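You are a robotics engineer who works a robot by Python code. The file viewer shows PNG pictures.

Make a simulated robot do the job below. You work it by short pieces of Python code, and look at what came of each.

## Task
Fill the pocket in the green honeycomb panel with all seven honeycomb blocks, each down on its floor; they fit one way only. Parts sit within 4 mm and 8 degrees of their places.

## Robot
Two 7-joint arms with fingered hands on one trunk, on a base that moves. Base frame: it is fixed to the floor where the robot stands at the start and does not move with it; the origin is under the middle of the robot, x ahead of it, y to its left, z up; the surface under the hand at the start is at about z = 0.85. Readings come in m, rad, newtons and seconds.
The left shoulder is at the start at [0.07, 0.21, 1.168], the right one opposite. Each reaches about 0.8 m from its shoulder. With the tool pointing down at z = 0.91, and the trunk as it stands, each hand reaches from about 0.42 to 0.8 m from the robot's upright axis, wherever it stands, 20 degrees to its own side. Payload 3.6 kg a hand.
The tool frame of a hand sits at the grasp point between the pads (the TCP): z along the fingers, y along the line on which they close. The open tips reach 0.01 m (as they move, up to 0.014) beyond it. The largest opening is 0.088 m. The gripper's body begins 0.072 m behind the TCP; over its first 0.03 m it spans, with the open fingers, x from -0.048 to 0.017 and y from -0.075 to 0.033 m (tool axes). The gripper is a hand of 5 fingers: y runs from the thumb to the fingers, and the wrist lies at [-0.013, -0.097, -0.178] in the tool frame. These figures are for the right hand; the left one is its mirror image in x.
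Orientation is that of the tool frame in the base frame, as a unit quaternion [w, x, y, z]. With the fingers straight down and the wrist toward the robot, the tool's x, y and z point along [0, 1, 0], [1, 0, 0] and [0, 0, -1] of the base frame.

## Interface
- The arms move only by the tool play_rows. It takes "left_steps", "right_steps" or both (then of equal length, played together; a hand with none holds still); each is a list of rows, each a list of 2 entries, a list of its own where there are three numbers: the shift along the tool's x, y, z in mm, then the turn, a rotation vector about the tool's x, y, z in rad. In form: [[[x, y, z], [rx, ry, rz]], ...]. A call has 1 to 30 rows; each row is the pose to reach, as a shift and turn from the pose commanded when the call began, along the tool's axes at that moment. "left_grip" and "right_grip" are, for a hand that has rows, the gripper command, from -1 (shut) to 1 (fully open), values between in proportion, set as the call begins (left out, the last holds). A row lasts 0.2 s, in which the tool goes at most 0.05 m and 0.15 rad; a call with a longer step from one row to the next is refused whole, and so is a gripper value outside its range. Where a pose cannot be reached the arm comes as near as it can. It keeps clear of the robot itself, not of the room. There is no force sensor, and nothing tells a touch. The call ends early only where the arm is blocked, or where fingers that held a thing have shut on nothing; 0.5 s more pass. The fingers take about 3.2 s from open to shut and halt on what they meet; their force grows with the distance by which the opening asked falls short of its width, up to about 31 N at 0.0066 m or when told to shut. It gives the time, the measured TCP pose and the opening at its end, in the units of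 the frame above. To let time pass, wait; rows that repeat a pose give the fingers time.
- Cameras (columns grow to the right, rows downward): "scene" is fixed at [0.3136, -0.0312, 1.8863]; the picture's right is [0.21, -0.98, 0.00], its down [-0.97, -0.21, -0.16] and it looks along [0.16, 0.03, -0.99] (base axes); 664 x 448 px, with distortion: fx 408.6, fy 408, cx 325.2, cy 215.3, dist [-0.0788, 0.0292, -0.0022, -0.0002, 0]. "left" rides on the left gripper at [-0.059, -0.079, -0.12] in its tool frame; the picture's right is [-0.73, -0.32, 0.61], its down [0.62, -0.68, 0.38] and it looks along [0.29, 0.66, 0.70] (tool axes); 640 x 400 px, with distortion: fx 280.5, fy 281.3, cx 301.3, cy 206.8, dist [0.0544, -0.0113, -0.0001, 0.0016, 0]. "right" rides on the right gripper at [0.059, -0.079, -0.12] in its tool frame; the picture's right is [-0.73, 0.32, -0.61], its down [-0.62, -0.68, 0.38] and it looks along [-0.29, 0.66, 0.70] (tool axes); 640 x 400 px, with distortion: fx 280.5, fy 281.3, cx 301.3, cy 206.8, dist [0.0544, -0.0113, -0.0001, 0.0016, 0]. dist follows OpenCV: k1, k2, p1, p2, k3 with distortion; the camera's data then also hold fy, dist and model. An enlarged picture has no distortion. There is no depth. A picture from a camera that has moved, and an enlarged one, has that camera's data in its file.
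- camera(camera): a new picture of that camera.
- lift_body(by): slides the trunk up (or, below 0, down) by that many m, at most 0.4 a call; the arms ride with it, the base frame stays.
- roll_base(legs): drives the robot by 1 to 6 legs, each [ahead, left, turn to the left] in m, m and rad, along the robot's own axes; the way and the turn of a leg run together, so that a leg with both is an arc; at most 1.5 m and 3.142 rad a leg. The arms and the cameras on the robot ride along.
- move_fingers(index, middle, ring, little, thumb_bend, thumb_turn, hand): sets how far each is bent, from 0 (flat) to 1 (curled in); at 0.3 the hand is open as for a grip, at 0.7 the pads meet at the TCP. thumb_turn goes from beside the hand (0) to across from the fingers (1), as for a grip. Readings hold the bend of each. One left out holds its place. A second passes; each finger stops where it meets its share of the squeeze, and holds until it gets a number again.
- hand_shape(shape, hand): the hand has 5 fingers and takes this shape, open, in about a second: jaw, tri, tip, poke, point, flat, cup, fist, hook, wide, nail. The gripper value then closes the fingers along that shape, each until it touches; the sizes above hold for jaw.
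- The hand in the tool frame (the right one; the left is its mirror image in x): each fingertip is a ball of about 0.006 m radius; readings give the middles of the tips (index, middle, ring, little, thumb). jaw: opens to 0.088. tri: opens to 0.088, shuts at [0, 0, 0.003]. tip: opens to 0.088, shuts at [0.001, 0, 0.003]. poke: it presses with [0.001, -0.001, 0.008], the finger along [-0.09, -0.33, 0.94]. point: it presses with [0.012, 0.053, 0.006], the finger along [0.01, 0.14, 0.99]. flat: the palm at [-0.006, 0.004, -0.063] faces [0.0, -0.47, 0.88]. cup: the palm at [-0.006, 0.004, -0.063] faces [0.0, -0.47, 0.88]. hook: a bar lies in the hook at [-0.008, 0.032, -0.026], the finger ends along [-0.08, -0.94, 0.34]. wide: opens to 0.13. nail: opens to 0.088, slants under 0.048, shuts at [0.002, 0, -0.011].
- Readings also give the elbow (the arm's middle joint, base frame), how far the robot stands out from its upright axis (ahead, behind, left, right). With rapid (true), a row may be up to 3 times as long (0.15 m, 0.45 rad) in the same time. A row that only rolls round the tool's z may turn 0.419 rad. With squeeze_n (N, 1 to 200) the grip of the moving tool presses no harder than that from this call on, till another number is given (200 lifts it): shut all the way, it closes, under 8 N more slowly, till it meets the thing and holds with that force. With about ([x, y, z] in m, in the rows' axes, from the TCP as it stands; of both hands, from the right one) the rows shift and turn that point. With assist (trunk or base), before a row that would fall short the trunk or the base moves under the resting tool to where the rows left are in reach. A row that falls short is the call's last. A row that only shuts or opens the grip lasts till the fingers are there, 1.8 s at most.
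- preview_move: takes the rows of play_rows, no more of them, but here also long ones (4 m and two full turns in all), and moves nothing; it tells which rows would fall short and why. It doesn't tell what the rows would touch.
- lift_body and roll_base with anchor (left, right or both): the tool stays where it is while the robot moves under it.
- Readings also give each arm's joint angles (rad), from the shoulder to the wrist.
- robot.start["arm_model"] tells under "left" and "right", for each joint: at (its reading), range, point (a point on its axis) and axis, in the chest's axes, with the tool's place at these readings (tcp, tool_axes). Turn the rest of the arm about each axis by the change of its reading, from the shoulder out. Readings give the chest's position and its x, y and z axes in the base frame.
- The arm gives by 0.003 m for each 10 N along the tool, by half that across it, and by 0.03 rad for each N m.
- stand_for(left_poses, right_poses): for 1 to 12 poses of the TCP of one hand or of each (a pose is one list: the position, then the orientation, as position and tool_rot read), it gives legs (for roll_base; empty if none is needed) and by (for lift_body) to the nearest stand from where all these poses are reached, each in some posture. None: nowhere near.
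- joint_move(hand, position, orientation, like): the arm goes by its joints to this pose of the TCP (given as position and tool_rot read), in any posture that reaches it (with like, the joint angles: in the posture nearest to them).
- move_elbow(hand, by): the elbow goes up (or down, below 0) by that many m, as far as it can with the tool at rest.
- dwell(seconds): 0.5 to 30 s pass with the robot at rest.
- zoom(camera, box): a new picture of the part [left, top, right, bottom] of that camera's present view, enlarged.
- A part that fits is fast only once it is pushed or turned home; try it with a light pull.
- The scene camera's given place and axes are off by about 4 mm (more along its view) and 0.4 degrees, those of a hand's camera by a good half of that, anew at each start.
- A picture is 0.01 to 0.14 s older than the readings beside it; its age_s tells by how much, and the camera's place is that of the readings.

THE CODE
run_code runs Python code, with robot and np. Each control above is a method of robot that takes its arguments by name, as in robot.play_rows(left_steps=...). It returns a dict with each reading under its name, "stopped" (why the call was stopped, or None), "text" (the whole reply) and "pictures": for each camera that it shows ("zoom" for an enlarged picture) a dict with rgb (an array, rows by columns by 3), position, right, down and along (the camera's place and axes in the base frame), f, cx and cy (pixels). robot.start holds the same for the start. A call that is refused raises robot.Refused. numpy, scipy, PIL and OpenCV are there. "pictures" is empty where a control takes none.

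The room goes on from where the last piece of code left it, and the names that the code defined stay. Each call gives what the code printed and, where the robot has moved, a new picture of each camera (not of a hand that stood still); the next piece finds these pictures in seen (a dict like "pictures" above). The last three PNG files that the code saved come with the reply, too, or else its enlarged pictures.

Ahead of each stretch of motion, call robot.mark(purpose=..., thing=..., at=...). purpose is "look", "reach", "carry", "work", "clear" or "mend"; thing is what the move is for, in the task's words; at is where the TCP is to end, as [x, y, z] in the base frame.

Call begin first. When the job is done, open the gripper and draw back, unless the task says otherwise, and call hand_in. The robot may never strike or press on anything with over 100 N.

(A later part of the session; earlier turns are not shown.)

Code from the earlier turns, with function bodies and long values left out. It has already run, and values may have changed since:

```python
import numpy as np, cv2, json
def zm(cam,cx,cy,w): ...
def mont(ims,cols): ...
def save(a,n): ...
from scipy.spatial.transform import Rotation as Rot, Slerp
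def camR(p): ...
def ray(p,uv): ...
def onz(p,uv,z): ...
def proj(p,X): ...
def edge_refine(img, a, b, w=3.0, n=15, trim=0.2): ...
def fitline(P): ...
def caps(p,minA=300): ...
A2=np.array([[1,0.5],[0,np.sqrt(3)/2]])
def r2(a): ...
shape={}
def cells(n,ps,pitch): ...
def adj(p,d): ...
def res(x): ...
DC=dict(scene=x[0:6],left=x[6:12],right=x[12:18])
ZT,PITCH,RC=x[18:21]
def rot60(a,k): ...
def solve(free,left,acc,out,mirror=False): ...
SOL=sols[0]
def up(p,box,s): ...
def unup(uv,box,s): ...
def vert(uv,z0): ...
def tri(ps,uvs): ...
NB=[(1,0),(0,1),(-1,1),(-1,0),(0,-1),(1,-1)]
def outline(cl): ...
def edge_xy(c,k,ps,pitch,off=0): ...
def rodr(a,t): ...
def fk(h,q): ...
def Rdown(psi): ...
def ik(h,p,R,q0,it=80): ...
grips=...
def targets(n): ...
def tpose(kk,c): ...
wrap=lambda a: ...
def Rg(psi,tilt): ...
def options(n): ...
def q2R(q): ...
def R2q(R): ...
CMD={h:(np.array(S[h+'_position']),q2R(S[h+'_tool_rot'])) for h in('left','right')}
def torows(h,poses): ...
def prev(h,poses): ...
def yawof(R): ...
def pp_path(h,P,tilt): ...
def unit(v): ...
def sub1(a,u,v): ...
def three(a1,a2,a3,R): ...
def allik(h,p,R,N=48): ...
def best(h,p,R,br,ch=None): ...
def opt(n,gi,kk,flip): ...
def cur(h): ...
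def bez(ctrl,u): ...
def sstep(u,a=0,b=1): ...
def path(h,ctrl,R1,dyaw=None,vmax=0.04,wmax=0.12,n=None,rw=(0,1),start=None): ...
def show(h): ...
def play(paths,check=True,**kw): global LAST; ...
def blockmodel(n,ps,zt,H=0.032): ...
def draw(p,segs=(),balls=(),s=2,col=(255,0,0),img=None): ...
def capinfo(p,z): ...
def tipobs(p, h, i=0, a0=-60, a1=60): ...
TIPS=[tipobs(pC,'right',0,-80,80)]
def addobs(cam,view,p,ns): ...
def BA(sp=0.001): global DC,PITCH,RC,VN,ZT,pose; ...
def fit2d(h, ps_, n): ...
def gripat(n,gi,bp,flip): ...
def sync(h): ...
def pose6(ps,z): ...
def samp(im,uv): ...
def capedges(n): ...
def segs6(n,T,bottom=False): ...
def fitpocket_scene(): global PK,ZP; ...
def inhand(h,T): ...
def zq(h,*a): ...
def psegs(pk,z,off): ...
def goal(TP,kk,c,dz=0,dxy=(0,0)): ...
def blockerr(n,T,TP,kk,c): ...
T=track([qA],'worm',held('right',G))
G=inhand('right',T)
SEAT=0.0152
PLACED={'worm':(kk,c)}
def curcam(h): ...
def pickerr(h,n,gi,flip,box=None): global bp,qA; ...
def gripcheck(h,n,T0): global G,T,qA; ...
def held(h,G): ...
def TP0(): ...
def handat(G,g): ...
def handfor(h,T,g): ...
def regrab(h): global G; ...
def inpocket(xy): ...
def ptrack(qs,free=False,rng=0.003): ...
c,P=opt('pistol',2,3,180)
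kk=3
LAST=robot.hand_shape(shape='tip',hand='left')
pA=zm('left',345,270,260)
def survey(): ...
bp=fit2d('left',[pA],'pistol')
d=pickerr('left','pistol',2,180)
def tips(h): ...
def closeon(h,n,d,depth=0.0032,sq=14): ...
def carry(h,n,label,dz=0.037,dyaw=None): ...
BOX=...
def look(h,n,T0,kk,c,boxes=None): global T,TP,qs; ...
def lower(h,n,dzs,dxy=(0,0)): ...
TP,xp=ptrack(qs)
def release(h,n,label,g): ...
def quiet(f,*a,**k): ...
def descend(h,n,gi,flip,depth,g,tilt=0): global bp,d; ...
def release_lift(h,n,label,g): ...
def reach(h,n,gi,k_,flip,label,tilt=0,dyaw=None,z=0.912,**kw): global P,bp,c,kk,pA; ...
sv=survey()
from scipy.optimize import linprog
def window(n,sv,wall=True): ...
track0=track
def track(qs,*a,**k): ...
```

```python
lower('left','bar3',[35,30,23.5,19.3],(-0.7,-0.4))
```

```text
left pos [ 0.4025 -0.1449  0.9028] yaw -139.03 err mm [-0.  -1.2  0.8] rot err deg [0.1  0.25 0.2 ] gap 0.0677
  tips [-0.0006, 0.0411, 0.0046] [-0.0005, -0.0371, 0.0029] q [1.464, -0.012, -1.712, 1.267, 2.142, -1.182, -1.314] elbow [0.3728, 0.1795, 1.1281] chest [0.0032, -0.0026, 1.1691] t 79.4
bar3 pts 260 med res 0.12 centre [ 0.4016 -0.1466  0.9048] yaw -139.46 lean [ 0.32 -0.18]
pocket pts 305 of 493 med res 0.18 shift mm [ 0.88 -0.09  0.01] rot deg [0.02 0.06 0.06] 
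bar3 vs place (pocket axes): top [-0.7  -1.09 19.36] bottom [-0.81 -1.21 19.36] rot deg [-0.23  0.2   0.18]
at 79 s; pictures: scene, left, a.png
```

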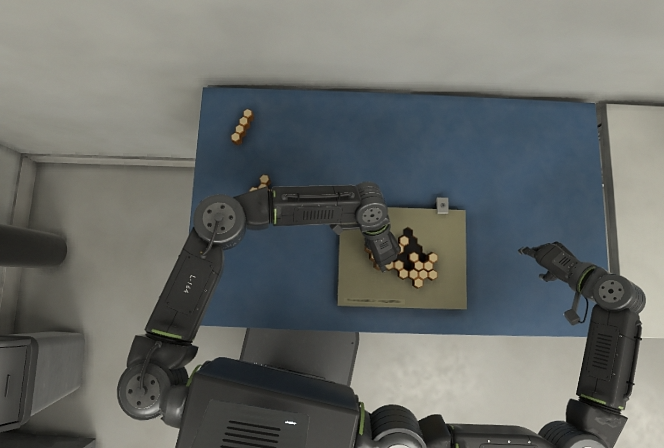

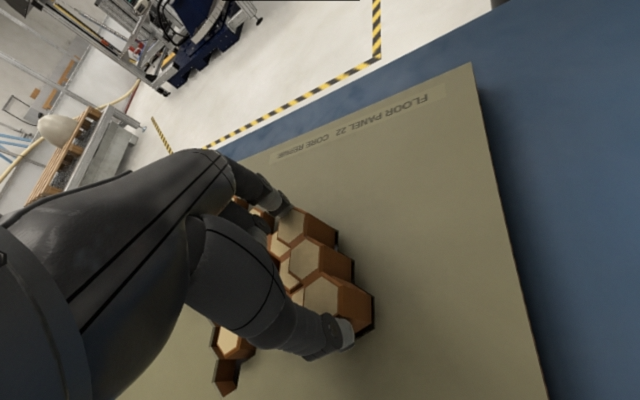

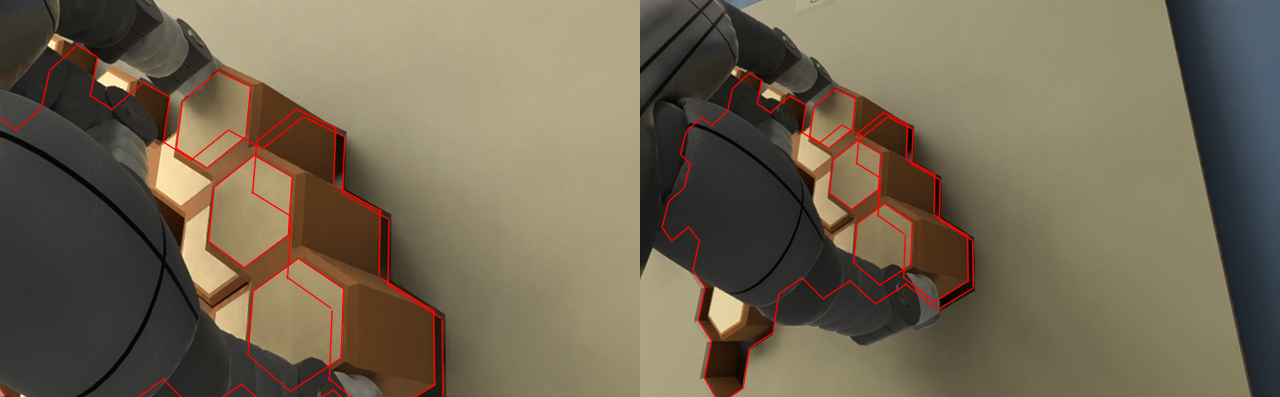

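```python
lower('left','bar3',[18.5,16,12.5,8,3.5,1,0.2],(-0.28,-0.3))
```

```text
left pos [ 0.4036 -0.1451  0.8827] yaw -139.54 err mm [ 0.2 -1.1 -0.2] rot err deg [-0.14  0.19 -0.14] gap 0.0677
  tips [-0.0006, 0.0411, 0.0046] [-0.0005, -0.0371, 0.0029] q [1.426, -0.019, -1.723, 1.239, 2.114, -1.171, -1.349] elbow [0.3727, 0.1747, 1.1216] chest [0.0031, -0.0027, 1.1691] t 81.0
bar3 pts 273 med res 0.15 centre [ 0.4017 -0.1461  0.8854] yaw -140.05 lean [-0.14  0.86]
pocket pts 257 of 413 med res 0.16 shift mm [-0.59  0.84  0.43] rot deg [ 0.04 -0.03 -0.01] 
bar3 vs place (pocket axes): top [-0.04  0.32 -0.46] bottom [ 0.45  0.29 -0.46] rot deg [-0.05 -0.91 -0.33]
at 81 s; pictures: scene, left, a.png
```

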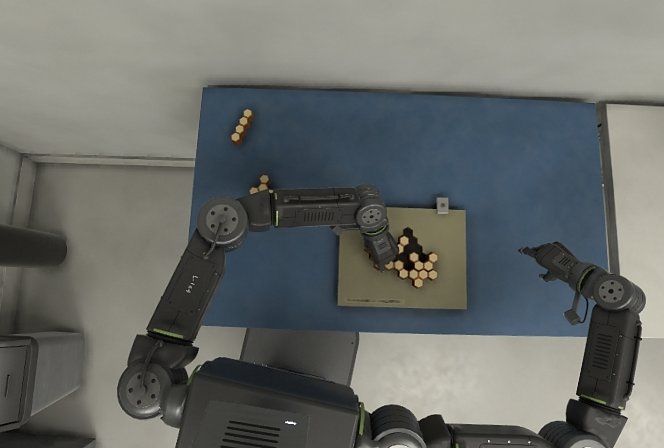

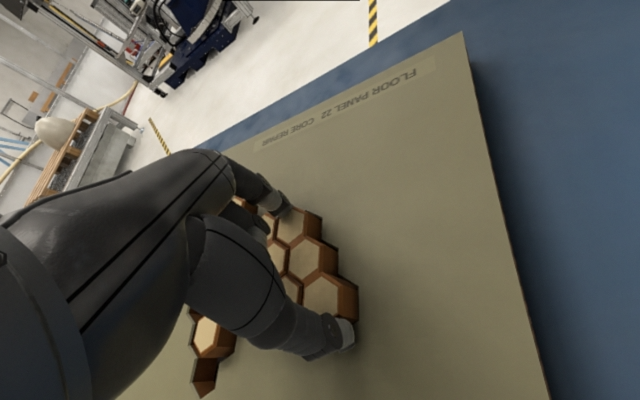

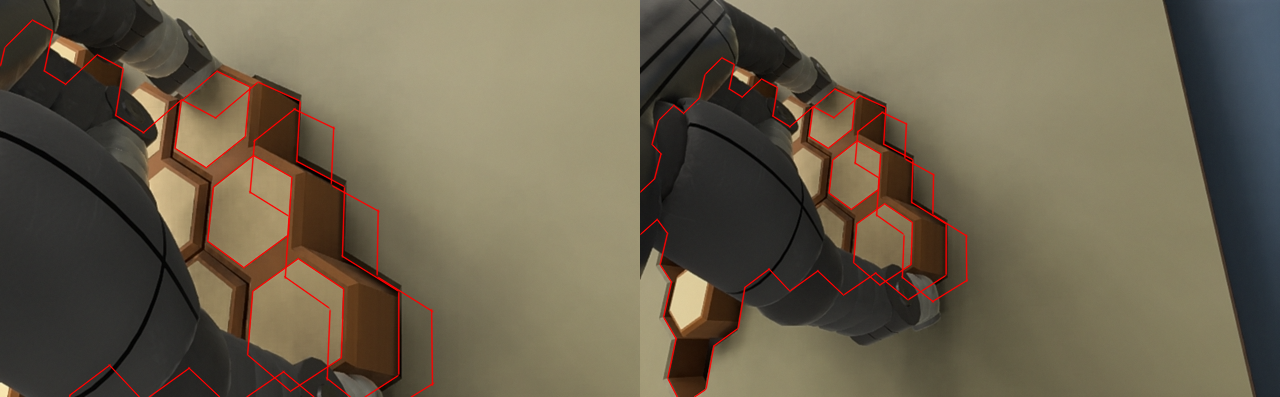

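```python
release_lift('left','bar3','three-cell honeycomb block',0.86)
assert abs(T[0][2]-0.886)<0.004
for gi,k_,fl in((1,2,180),(0,2,180)):
    c_,P_=opt('bar4',gi,k_,fl);print(gi,P_,prev('left',pp_path('left',P_,0))['text'][:200])
```

```text
left pos [ 0.4063 -0.1452  0.9102] yaw -139.54 err mm [ 2.9 -1.2 -0.7] rot err deg [-0.14  0.19 -0.14] gap 0.0795
  tips [0.0004, 0.0447, 0.0036] [-0.0003, -0.0473, 0.0016] q [1.464, -0.007, -1.686, 1.267, 2.124, -1.204, -1.312] elbow [0.3752, 0.1794, 1.1337] chest [0.0031, -0.0027, 1.169] t 83.7
bar3 pts 317 med res 0.10 centre [ 0.4038 -0.1452  0.885 ] yaw -139.96 lean [-0.01  0.28]
pocket pts 351 of 558 med res 0.20 shift mm [ 1.53  1.36 -0.31] rot deg [0.   0.06 0.05] 
bar3 vs place (pocket axes): top [-0.37  0.43 -0.11] bottom [-0.21  0.44 -0.11] rot deg [ 0.02 -0.29 -0.31]
1 [(array([0.674 , 0.2574]), np.float64(0.8454704414660767)), (array([ 0.4418, -0.2496]), np.float64(-1.3909719386442774))] left hand would fall short: row 2, 3, 4, 5 (row 2: joint 5, 6 at its end (1 is at the shoulder); short by 0.172 m and 3.264 rad; another posture of the arm reaches the last pose; with assist the robot
0 [(array([0.6622, 0.2598]), np.float64(1.369069217064375)), (array([ 0.4509, -0.2418]), np.float64(-0.8673731630459773))] left hand would fall short: row 2, 3, 4, 5 (row 2: joint 5, 6 at its end (1 is at the shoulder); short by 0.153 m and 2.775 rad; another posture of the arm reaches the last pose; with assist the robot
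at 84 s; pictures: scene, left, a.png
```

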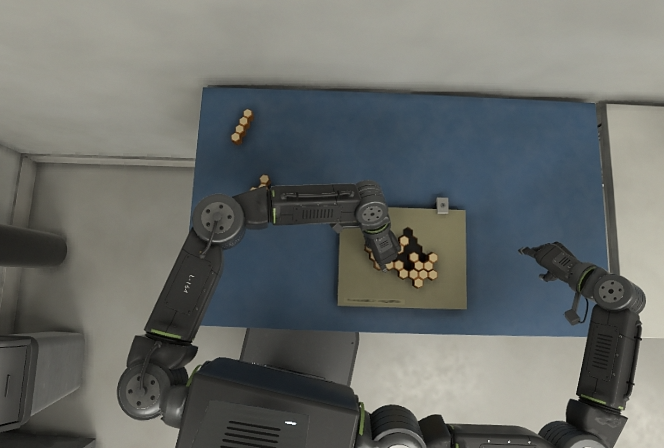

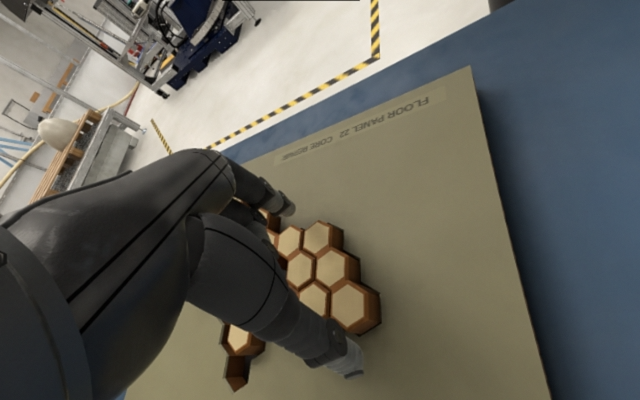

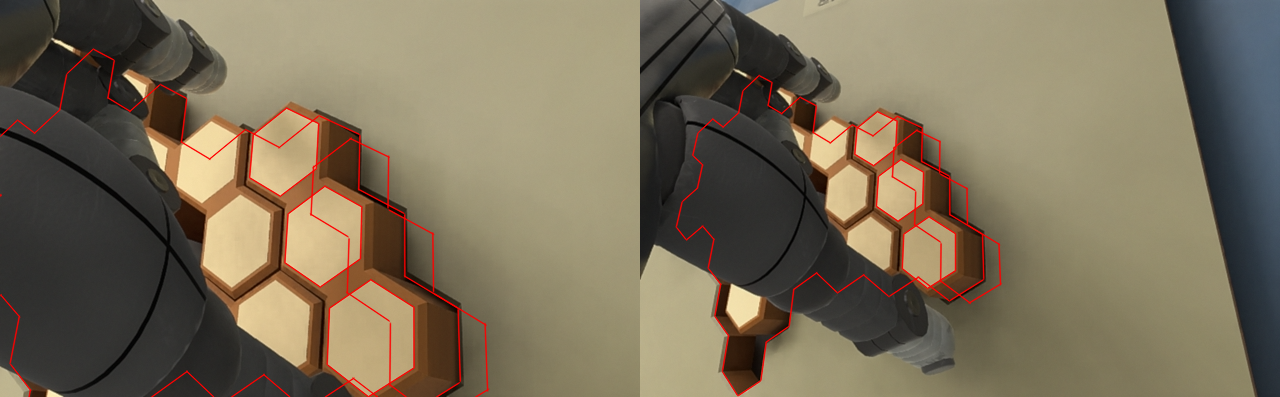

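```python
def torows(h,poses):
    p0,R0=CMD[h];out=[];last=np.zeros(3)
    for p,R in poses:
        rv=Rot.from_matrix(R0.T@R).as_rotvec();a=np.linalg.norm(rv)
        if a>1: rv=min((rv,rv-2*np.pi*rv/a),key=lambda v:np.linalg.norm(v-last))
        last=rv;out.append([(R0.T@(p-p0)*1000).tolist(),rv.tolist()])
    return out
c_,P_=opt('bar4',1,2,180);tx=prev('left',pp_path('left',P_,0))['text'];print(tx[:300]);assert tx.startswith('every')
reach('left','bar4',1,2,180,'straight four-cell honeycomb block',dyaw=P_[0][1]-yawof(CMD['left'][1]),left_grip=-0.1)
sv=survey()
for n in('bar4','prop'): window(n,sv)
```

```text
every row is in reach
left fingertips at the last pose, as now bent (base frame): [[0.45, -0.294, 0.882], [0.448, -0.246, 0.925], [0.462, -0.24, 0.931], [0.47, -0.238, 0.937], [0.433, -0.203, 0.883]]
26 [[   0.4035   -0.1437    0.9129 -136.794 ]
 [   0.4047   -0.1419    0.9169 -131.5761]
 [   0.4087   -0.1361    0.9225 -123.7493]
 [   0.6738    0.2558    0.9186   40.615 ]
 [   0.675     0.2576    0.9143   45.8329]
 [   0.6752    0.2578    0.912    48.4419]]
left pos [0.6761 0.2569 0.9107] yaw 48.42 err mm [ 0.9 -0.9 -1.3] rot err deg [ 0.16  0.43 -0.02] gap 0.0388
  tips [0.0004, 0.0267, 0.0031] [0.0004, -0.0249, 0.0038] q [1.723, 0.44, -2.161, 1.136, 1.237, -1.168, 1.707] elbow [0.3569, 0.3178, 1.1933] chest [0.0033, -0.0022, 1.1682] t 89.4
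bar4 2 caps; shift [-0.98  1.06  0.15  0.39] rms 0.2307978671366454
worm vs place (pocket axes): top [-0.24 -1.15 -0.  ] bottom [-0.24 -1.15 -0.  ] rot deg [-0.   0.  -1.5]
arch vs place (pocket axes): top [ 0.82 -0.2   0.  ] bottom [ 0.82 -0.2   0.  ] rot deg [-0.   -0.   -0.01]
pistol vs place (pocket axes): top [ 0.15 -0.61  0.  ] bottom [ 0.15 -0.61  0.  ] rot deg [-0.  -0.   0.6]
wave vs place (pocket axes): top [-0.61 -0.22  0.  ] bottom [-0.61 -0.22  0.  ] rot deg [-0.   -0.   -0.31]
bar3 vs place (pocket axes): top [-0.44  0.53  0.  ] bottom [-0.44  0.53  0.  ] rot deg [-0.    0.   -0.27]
bar4 best dx,dy,deg,gap [ 0.1  -0.4   0.53  0.5 ] {'arch': 0.5, 'wall': 0.5, 'worm': 0.6}
prop best dx,dy,deg,gap [-0.28 -1.14 -0.61  0.28] {'arch': 0.43, 'wave': 0.28, 'pistol': 0.77, 'worm': 0.28}
at 89 s; pictures: scene, left, a.png, b.png
```

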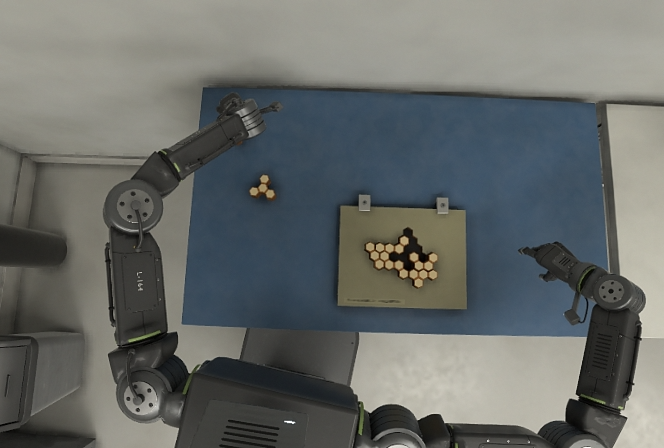

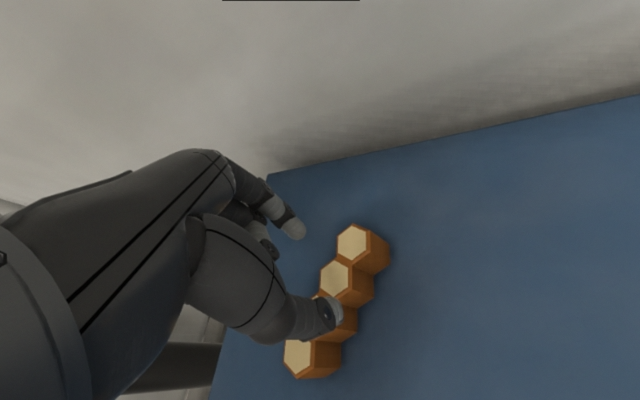

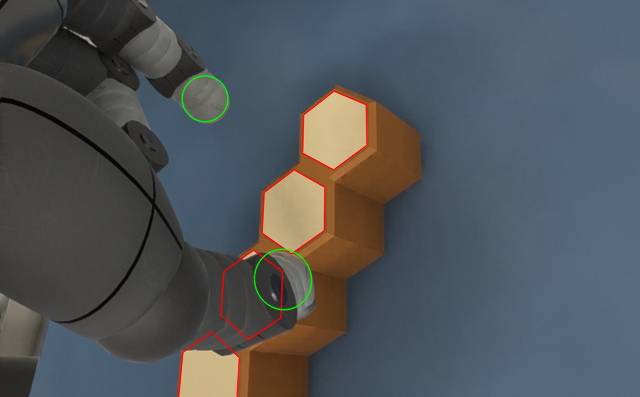

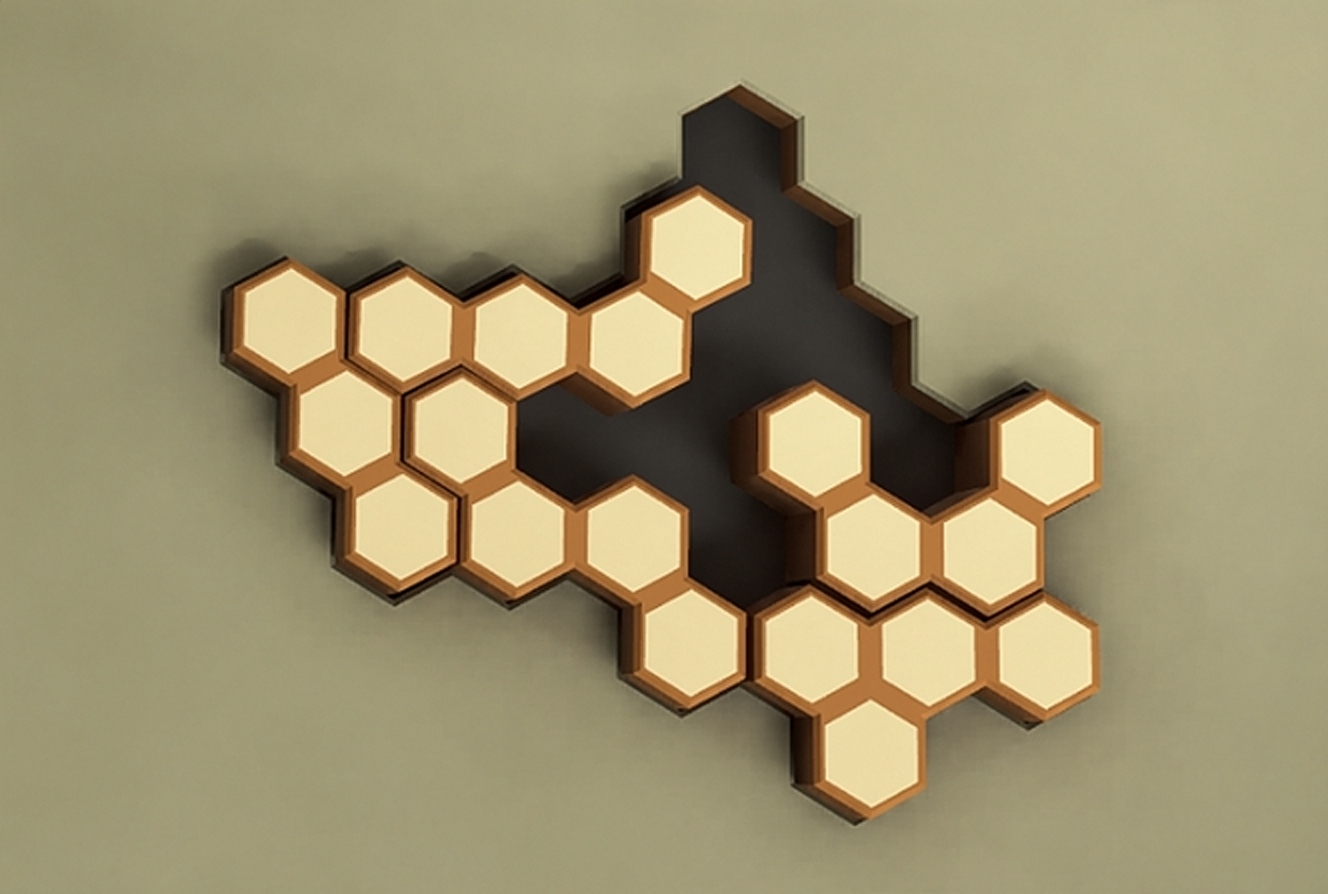

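```python
uv=proj(robot.camera(camera='left')['pictures']['left'],tips('left')[0][0])[0];TIPS.append(tipobs(zm('left',*uv,110),'left',0,-80,80))
quiet(BA,sp=0.00002);print(DC['left'],ZT);fitpocket_scene()
grips['bar4'][1]=((1.058,-0.029),60,23)
descend('left','bar4',1,180,0.0033,None)
```

```text
tip fit [1.2533 2.1452 5.7084] 0.04909882002786148
[ 0.0007 -0.0019  0.0018 -0.0006  0.0007 -0.0009] 0.8822448635311746
pocket [ 0.4148 -0.2178] -79.66890744452401 0.8707743956509453 0.23911133407140736
bar4 2 caps; shift [-0.57  0.87  0.14  0.37] rms 0.22948620847134235
offset [ 0.0004 -0.0008 -0.0011]
left pos [0.6714 0.2583 0.8801] yaw 48.67 err mm [-0.9 -2.1 -0.1] rot err deg [-0.   -0.    0.06] gap 0.0388
  tips [0.0004, 0.0267, 0.0031] [0.0004, -0.0249, 0.0038] q [1.663, 0.442, -2.164, 1.127, 1.192, -1.129, 1.754] elbow [0.3578, 0.3191, 1.1791] chest [0.0033, -0.0021, 1.1682] t 90.6
bar4 pts 121 med res 0.10 centre [0.6623 0.2611 0.8833] yaw 168.36 lean [-0. -0.]
grip point (top) from TCP, hand-yaw axes mm [-0.8   0.13 -2.28] yaw err -0.3451693485154983
at 91 s; pictures: scene, left, a.png
```

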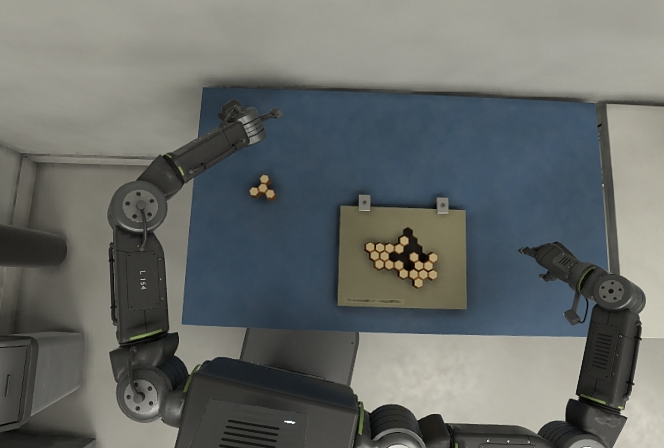

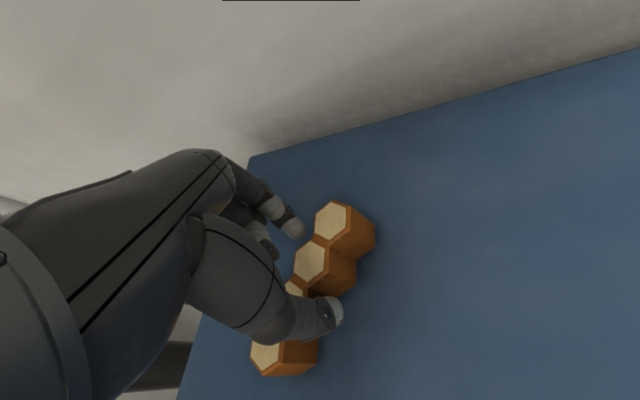

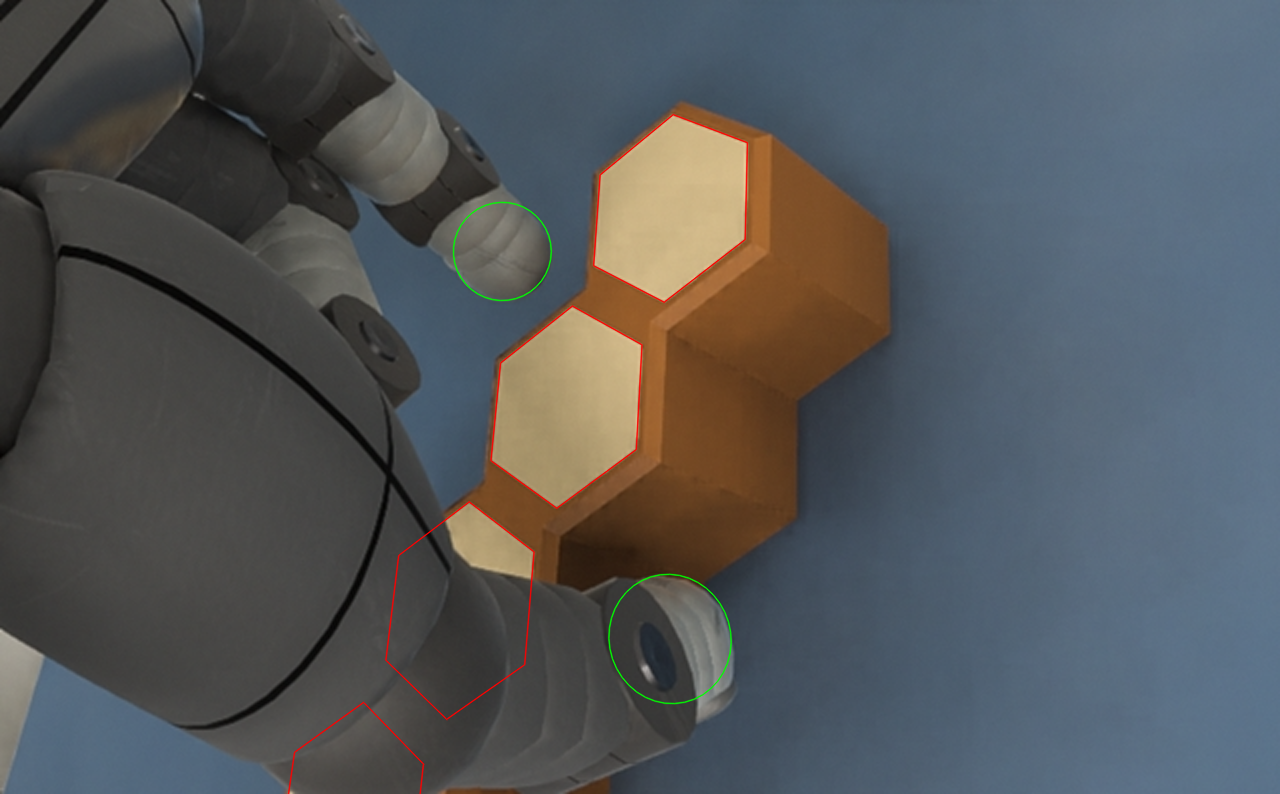

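```python
closeon('left','bar4',d-CMD['left'][1][:,1]*0.0006,0.0027)
assert 0.011<LAST['left_finger_gap']<0.026 and T[1][2,2]>0.998
carry('left','bar4','straight four-cell honeycomb block',dz=0.038)
```

```text
left pos [0.6739 0.2598 0.8788] yaw 48.67 err mm [ 0.9 -0.2 -1. ] rot err deg [-0.   -0.    0.06] gap 0.0203
  tips [-0.0037, 0.0139, 0.0033] [0.001, -0.0149, 0.002] q [1.66, 0.438, -2.164, 1.119, 1.192, -1.127, 1.751] elbow [0.3548, 0.3179, 1.1793] chest [0.0032, -0.0021, 1.1682] t 92.7
bar4 pts 112 med res 0.10 centre [0.6638 0.2617 0.8825] yaw 159.37 lean [0.3  1.01]
TCP in block [26.1 -0.2 -3.4] tips [array([ 17.7, -12. ,  -6.4]), array([32.2, 13.3, -5.6])]
20 [[  0.6729   0.2598   0.8918  48.6159]
 [  0.67     0.2533   0.9143  47.8867]
 [  0.6589   0.2287   0.9318  40.8656]
 [  0.6472   0.2029   0.9398  33.5411]
 [  0.4676  -0.1948   0.9502 -61.6794]
 [  0.4531  -0.227    0.9439 -68.5527]
 [  0.4445  -0.246    0.9328 -70.2977]
 [  0.4434  -0.2484   0.9213 -70.2977]]
left pos [ 0.4454 -0.2479  0.9219] yaw -70.19 err mm [2.  0.5 0.6] rot err deg [-0.07  0.39  0.1 ] gap 0.0184
  tips [0.0001, 0.0149, 0.0029] [-0.0007, -0.0153, 0.0019] q [1.548, -0.154, -1.77, 1.34, 1.347, -0.745, 0.396] elbow [0.3683, 0.1363, 1.1531] chest [0.002, -0.0036, 1.168] t 97.3
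bar4 pts 222 med res 0.10 centre [ 0.4521 -0.2394  0.9247] yaw 49.76 lean [1.04 0.54]
pocket pts 227 of 509 med res 0.22 shift mm [ 0.93  0.83 -0.53] rot deg [ 0.03  0.28 -0.08] 
bar4 vs place (pocket axes): top [-1.56  0.38 39.45] bottom [-1.33 -0.08 39.46] rot deg [-0.88 -0.35  9.5 ]
at 97 s; pictures: scene, left, a.png
```

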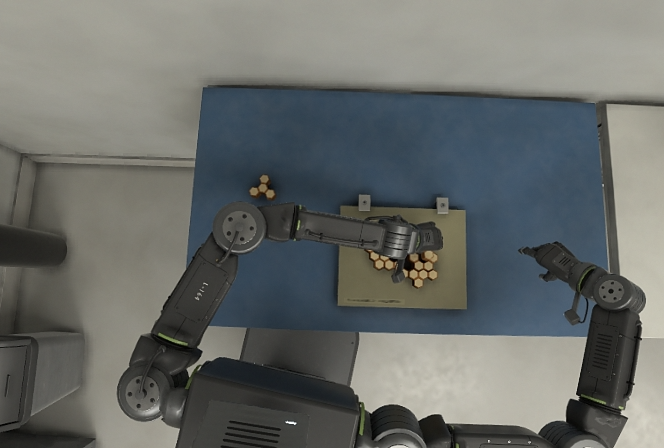

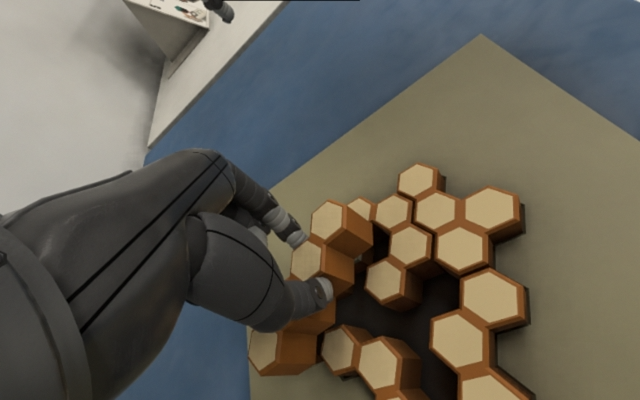

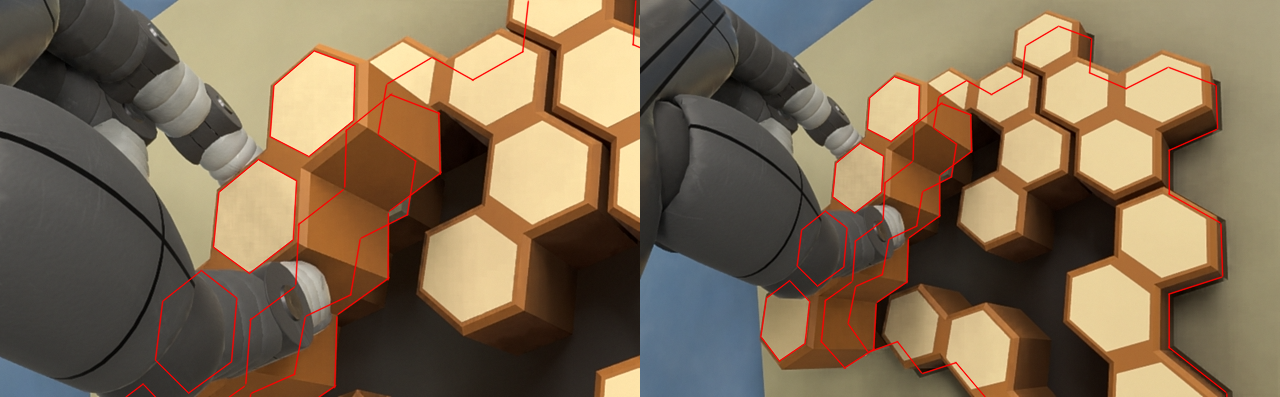

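```python
capedges0=capedges
def capedges(n):
    if n!='placed': return capedges0(n)
    t,R=TP0();t=t-[0,0,0.0007];out=[]
    for m,(tm,Rm) in REL.items():
        E=capedges0(m)[1::2]@Rm.T;E[:,0]+=tm;out.append(E)
    return np.concatenate(out)
REL={}
def setrel(n,dx,dy,deg):
    k_,c_=PLACED[n];g=goal((np.zeros(3),np.eye(3)),k_,c_);cm=np.r_[(shape[n]@A2.T*PITCH).mean(0),0];R=Rot.from_rotvec([0,0,np.radians(deg)]).as_matrix()@g[1]
    REL[n]=(g[0]+g[1]@cm+np.array([dx,dy,0])/1000-R@cm,R)
for a in(('worm',-0.24,-1.15,-1.5),('arch',0.82,-0.2,0),('pistol',0.15,-0.61,0.6),('wave',-0.61,-0.22,-0.31),('bar3',-0.44,0.53,-0.27)): setrel(*a)
BOX['left']=[(330,255,230),(390,285,360),(400,335,210),(295,345,170),(410,215,220)]
def look(h,n,T0,kk,c,boxes=None):
    global T,TP,qs
    qs=[zq(h,*b) for b in (boxes or BOX[h])]
    T=track([qs[0],qs[1],qs[3]],n,T0,ws=(14,7,4,3,3));TPr,xp=ptrack(qs);blockerr(n,T,TPr,kk,c)
    TP=track(qs[1:],'placed',TPr,ws=(9,5,3,3));blockerr(n,T,TP,kk,c)
    save(mont([draw(q,segs6(n,T,True)+[s for m,(tm,Rm) in REL.items() for s in segs6(m,(TP[0]+TP[1]@tm,TP[1]@Rm))],s=1) for q in qs[:2]],2),'a.png')
def lower(h,n,dzs,dxy=(0,0),deg=0,nrot=1):
    regrab(h);g=goal(TP,kk,c,0,np.array(dxy)/1000);cm=np.r_[(shape[n]@A2.T*PITCH).mean(0),0];R=Rot.from_rotvec([0,0,np.radians(deg)]).as_matrix()@g[1]
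    p1,R1=handfor(h,T,(g[0]+g[1]@cm-R@cm,R));p0,R0=CMD[h];rv=Rot.from_matrix(R1@R0.T).as_rotvec()
    assert np.linalg.norm((p1-p0)[:2])<0.006 and np.linalg.norm(rv)<0.1*nrot
    play({h:[(p1+[0,0,d/1000],Rot.from_rotvec(rv*min(1,(i+1)/nrot)).as_matrix()@R0) for i,d in enumerate(dzs)]})
    look(h,n,held(h,G),kk,c)
look('left','bar4',T,kk,c)
lower('left','bar4',[38,36,34],(0.2,-0.2),0.4,nrot=2)
```

```text
bar4 pts 264 med res 0.11 centre [ 0.4521 -0.2394  0.9247] yaw 49.75 lean [1.13 0.56]
pocket pts 274 of 625 med res 0.25 shift mm [ 0.96  0.84 -0.58] rot deg [ 0.07  0.22 -0.09] 
bar4 vs place (pocket axes): top [-1.6   0.42 39.46] bottom [-1.35 -0.13 39.47] rot deg [-1.04 -0.38  9.5 ]
placed pts 693 med res 0.11 centre [ 0.4042 -0.2165  0.885 ] yaw -79.73 lean [0.04 0.06]
bar4 vs place (pocket axes): top [-1.53  0.56 39.7 ] bottom [-1.37 -0.07 39.71] rot deg [-1.18 -0.19  9.47]
left pos [ 0.4421 -0.2502  0.9149] yaw -79.10 err mm [ 0.3 -1.2 -0.5] rot err deg [-0.05  0.02  0.29] gap 0.0184
  tips [0.0002, 0.0135, 0.0032] [0.0001, -0.0151, 0.0017] q [1.422, -0.148, -1.642, 1.293, 1.353, -0.826, 0.101] elbow [0.3663, 0.1373, 1.1246] chest [0.0021, -0.0038, 1.1681] t 98.2
bar4 pts 264 med res 0.11 centre [ 0.4512 -0.2433  0.9197] yaw 40.61 lean [-0.2   0.05]
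pocket pts 297 of 634 med res 0.18 shift mm [ 0.33 -0.73  1.17] rot deg [-0.03  0.16  0.06] 
bar4 vs place (pocket axes): top [ 0.91 -0.37 32.63] bottom [ 0.95 -0.18 32.63] rot deg [ 0.35 -0.08  0.22]
placed pts 686 med res 0.12 centre [ 0.4035 -0.2181  0.887 ] yaw -79.62 lean [0.1  0.07]
bar4 vs place (pocket axes): top [ 0.89 -0.31 32.73] bottom [ 0.91 -0.15 32.73] rot deg [ 0.3  -0.03  0.22]
at 98 s; pictures: scene, left, a.png
```

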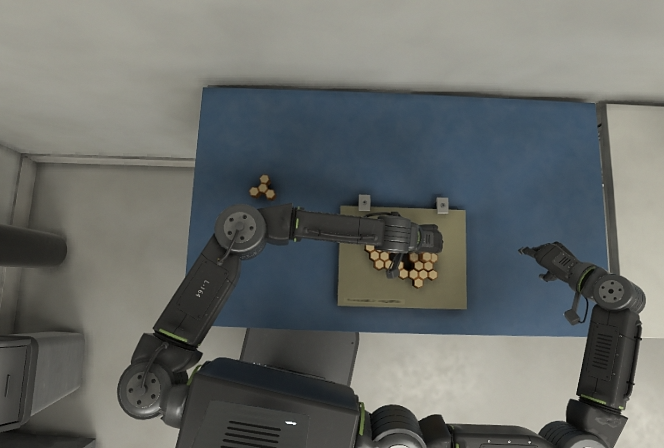

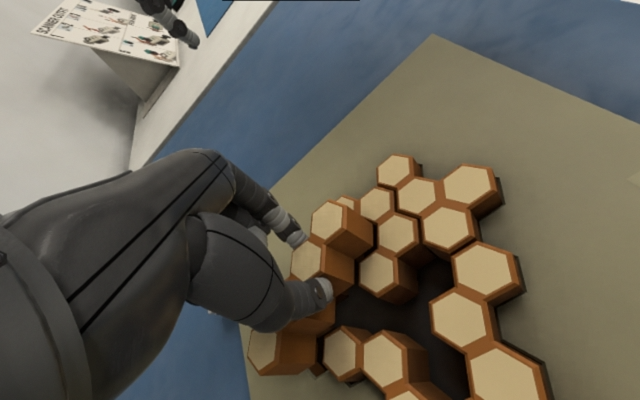

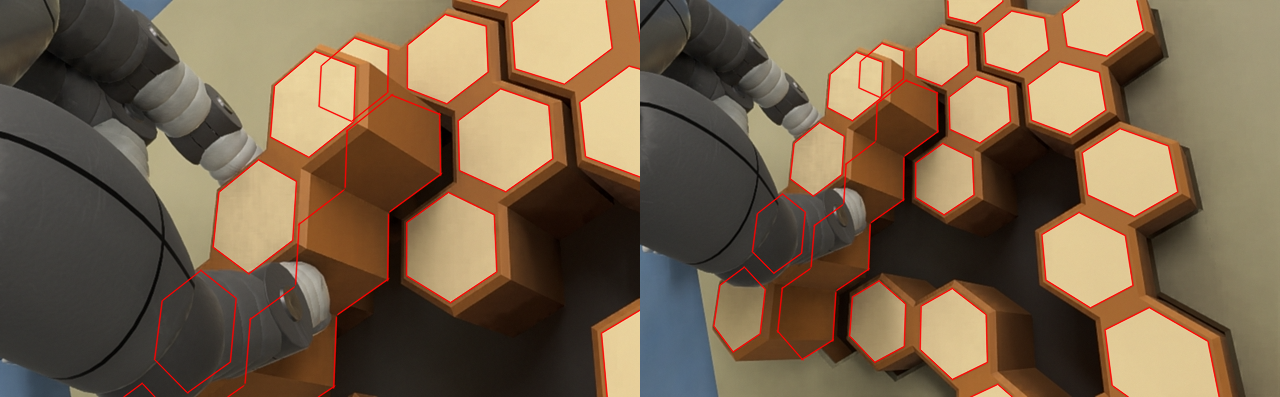

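```python
lower('left','bar4',[31,28,23,19.3],(0.45,-0.3),0.35)
```

```text
left pos [ 0.4408 -0.248   0.9008] yaw -79.21 err mm [-0.9  0.6 -1.2] rot err deg [0.04 0.3  0.04] gap 0.0184
  tips [0.0002, 0.0135, 0.0032] [0.0009, -0.0147, 0.0024] q [1.37, -0.147, -1.621, 1.279, 1.318, -0.834, 0.08] elbow [0.3636, 0.1331, 1.1105] chest [0.0024, -0.0019, 1.1687] t 100.2
bar4 pts 267 med res 0.12 centre [ 0.4489 -0.2415  0.9055] yaw 41.62 lean [0.17 0.38]
pocket pts 250 of 526 med res 0.18 shift mm [-0.33  0.26  0.03] rot deg [ 0.04  0.22 -0.07] 
bar4 vs place (pocket axes): top [-0.35 -1.74 19.67] bottom [-0.13 -1.75 19.67] rot deg [-0.03 -0.42  1.36]
placed pts 687 med res 0.18 centre [ 0.4029 -0.217   0.886 ] yaw -79.75 lean [0.15 0.08]
bar4 vs place (pocket axes): top [-0.29 -1.68 19.65] bottom [-0.14 -1.71 19.65] rot deg [-0.07 -0.29  1.37]
at 100 s; pictures: scene, left, a.png
```

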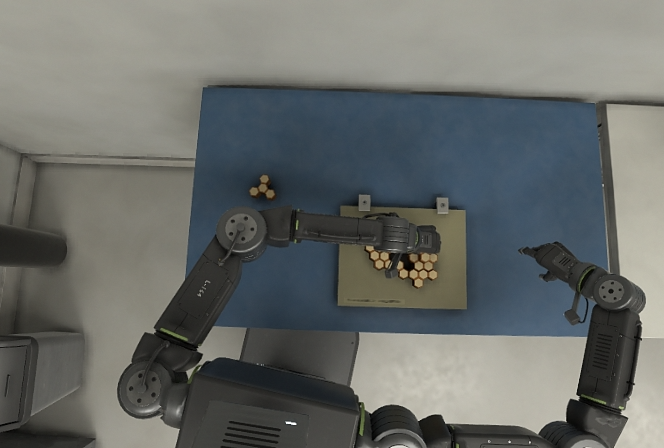

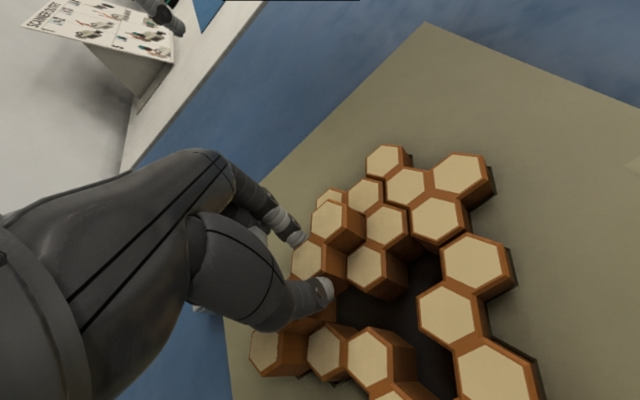

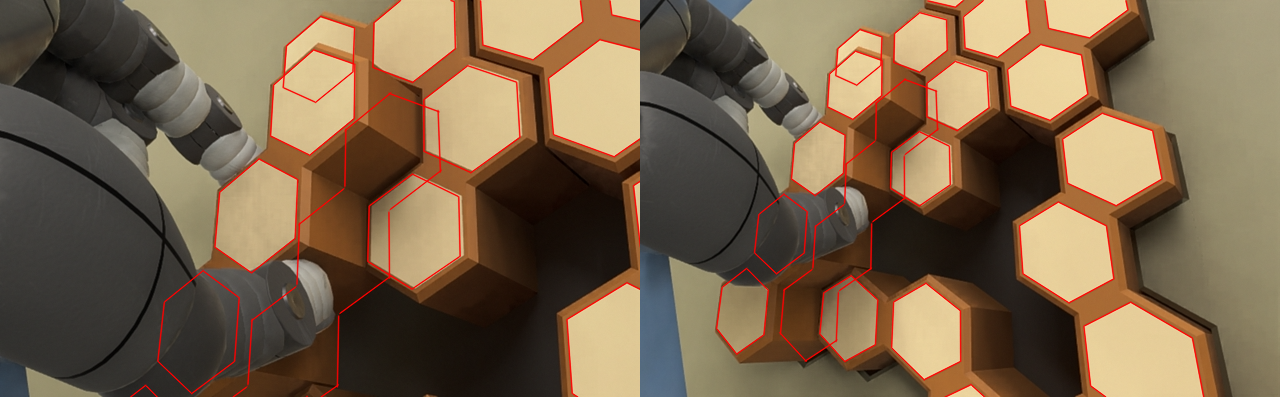

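```python
def each(update=True):
    for m,(tm,Rm) in list(REL.items()):
        T0=(TP[0]+TP[1]@tm,TP[1]@Rm);T_=track(qs[1:],m,T0,ws=(8,5,3,3),verbose=False);blockerr(m,T_,TP,*PLACED[m])
        if update is True or m in update: REL[m]=(TP[1].T@(T_[0]-TP[0]),TP[1].T@T_[1])
each(['arch'])
lower('left','bar4',[18.8,16.5,14],(0.1,-0.55),0.6)
```

```text
worm vs place (pocket axes): top [-0.27 -1.19  0.13] bottom [-0.33 -1.12  0.13] rot deg [ 0.12  0.12 -1.54]
arch vs place (pocket axes): top [ 0.67 -0.52  0.08] bottom [ 0.69 -0.52  0.08] rot deg [ 0.   -0.05  0.63]
pistol vs place (pocket axes): top [ 0.17 -0.59 -0.02] bottom [ 0.21 -0.56 -0.02] rot deg [ 0.05 -0.07  0.58]
wave vs place (pocket axes): top [-0.61 -0.21  0.02] bottom [-0.71 -0.34  0.02] rot deg [-0.24  0.18 -0.32]
track failed bar3 0
bar3 vs place (pocket axes): top [-0.44  0.53  0.  ] bottom [-0.44  0.53 -0.  ] rot deg [ 0.    0.   -0.27]
left pos [ 0.444  -0.249   0.8952] yaw -79.91 err mm [ 1.3 -0.3 -1.1] rot err deg [-0.11  0.09  0.12] gap 0.0184
  tips [0.0002, 0.0135, 0.0032] [0.0009, -0.0147, 0.0024] q [1.358, -0.15, -1.627, 1.264, 1.323, -0.827, 0.045] elbow [0.36, 0.1379, 1.1024] chest [0.0024, -0.0019, 1.1687] t 101.3
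bar4 pts 267 med res 0.11 centre [ 0.4503 -0.2409  0.8989] yaw 41.01 lean [0.28 0.16]
pocket pts 225 of 528 med res 0.19 shift mm [-0.26  0.54  0.37] rot deg [-0.25 -0.03 -0.02] 
bar4 vs place (pocket axes): top [-0.22 -0.24 12.41] bottom [-0.29 -0.4  12.41] rot deg [-0.29  0.15  0.7 ]
placed pts 666 med res 0.18 centre [ 0.4028 -0.2167  0.8864] yaw -79.62 lean [ 0.18 -0.13]
bar4 vs place (pocket axes): top [-0.26 -0.26 12.74] bottom [-0.11 -0.35 12.74] rot deg [-0.16 -0.27  0.63]
at 101 s; pictures: scene, left, a.png
```

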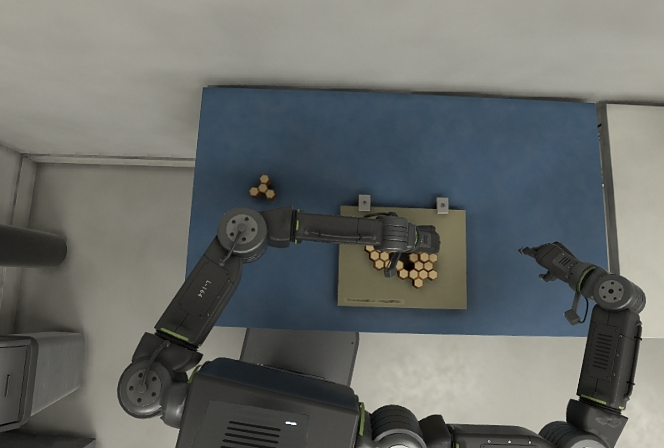

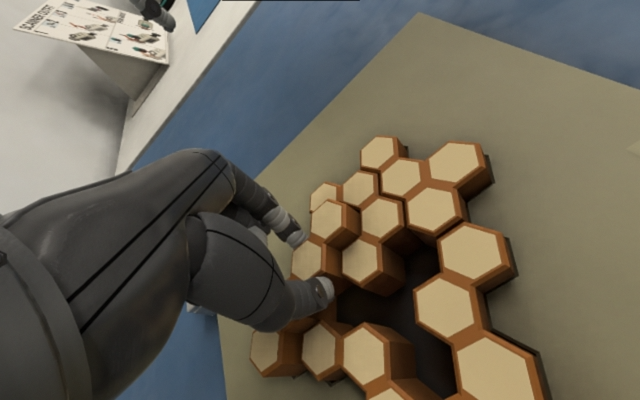

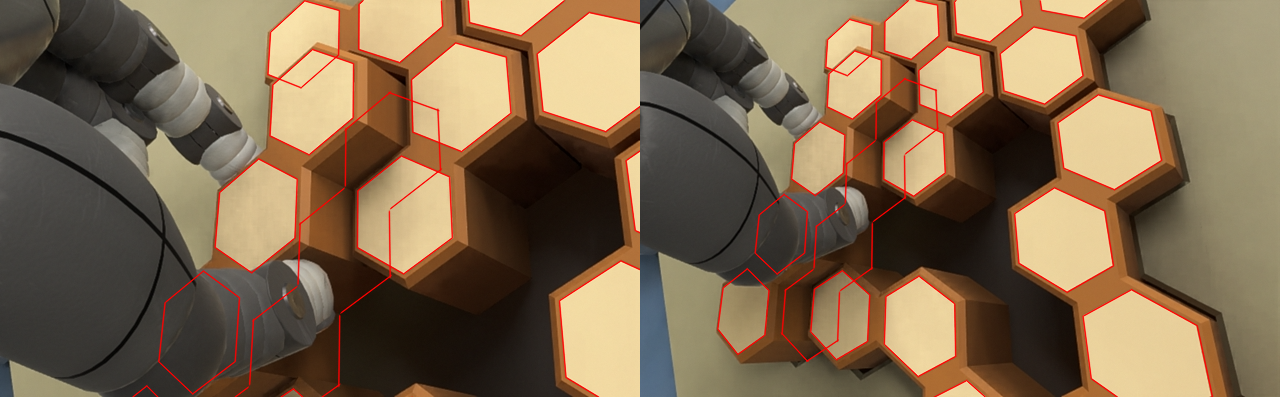

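```python
lower('left','bar4',[9.5,5,1.8,0.4],(0.0,-0.3),0.6);each(['arch'])
```

```text
left pos [ 0.4419 -0.2503  0.8843] yaw -79.91 err mm [-0.8 -1.4  0.3] rot err deg [-0.4   0.2   0.14] gap 0.0192
  tips [0.0002, 0.0135, 0.0032] [0.0009, -0.0147, 0.0024] q [1.335, -0.157, -1.635, 1.244, 1.312, -0.812, 0.037] elbow [0.359, 0.1309, 1.0986] chest [0.0024, -0.0019, 1.1687] t 102.4
bar4 pts 280 med res 0.12 centre [ 0.4509 -0.2416  0.8895] yaw 40.17 lean [-0.01  0.  ]
pocket pts 225 of 447 med res 0.18 shift mm [0.33 0.81 1.88] rot deg [0.32 0.28 0.08] 
bar4 vs place (pocket axes): top [ 0.56 -0.54  1.97] bottom [ 0.76 -0.42  1.98] rot deg [ 0.23 -0.36 -0.24]
placed pts 637 med res 0.19 centre [ 0.4034 -0.2164  0.8879] yaw -79.53 lean [ 0.16 -0.09]
bar4 vs place (pocket axes): top [ 0.78 -0.48  1.77] bottom [ 0.84 -0.4   1.77] rot deg [ 0.15 -0.12 -0.3 ]
worm vs place (pocket axes): top [-0.22 -1.08 -0.19] bottom [-0.18 -0.97 -0.19] rot deg [ 0.2  -0.07 -1.38]
arch vs place (pocket axes): top [ 0.73 -0.56 -0.01] bottom [ 0.83 -0.5  -0.01] rot deg [ 0.09 -0.2   0.62]
pistol vs place (pocket axes): top [ 0.27 -0.63 -0.14] bottom [ 0.4  -0.6  -0.14] rot deg [ 0.06 -0.23  0.5 ]
wave vs place (pocket axes): top [-0.5  -0.15 -0.28] bottom [-0.5  -0.23 -0.28] rot deg [-0.15  0.01 -0.39]
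track failed bar3 0
bar3 vs place (pocket axes): top [-0.44  0.53 -0.  ] bottom [-0.44  0.53 -0.  ] rot deg [-0.   -0.   -0.27]
at 102 s; pictures: scene, left, a.png
```

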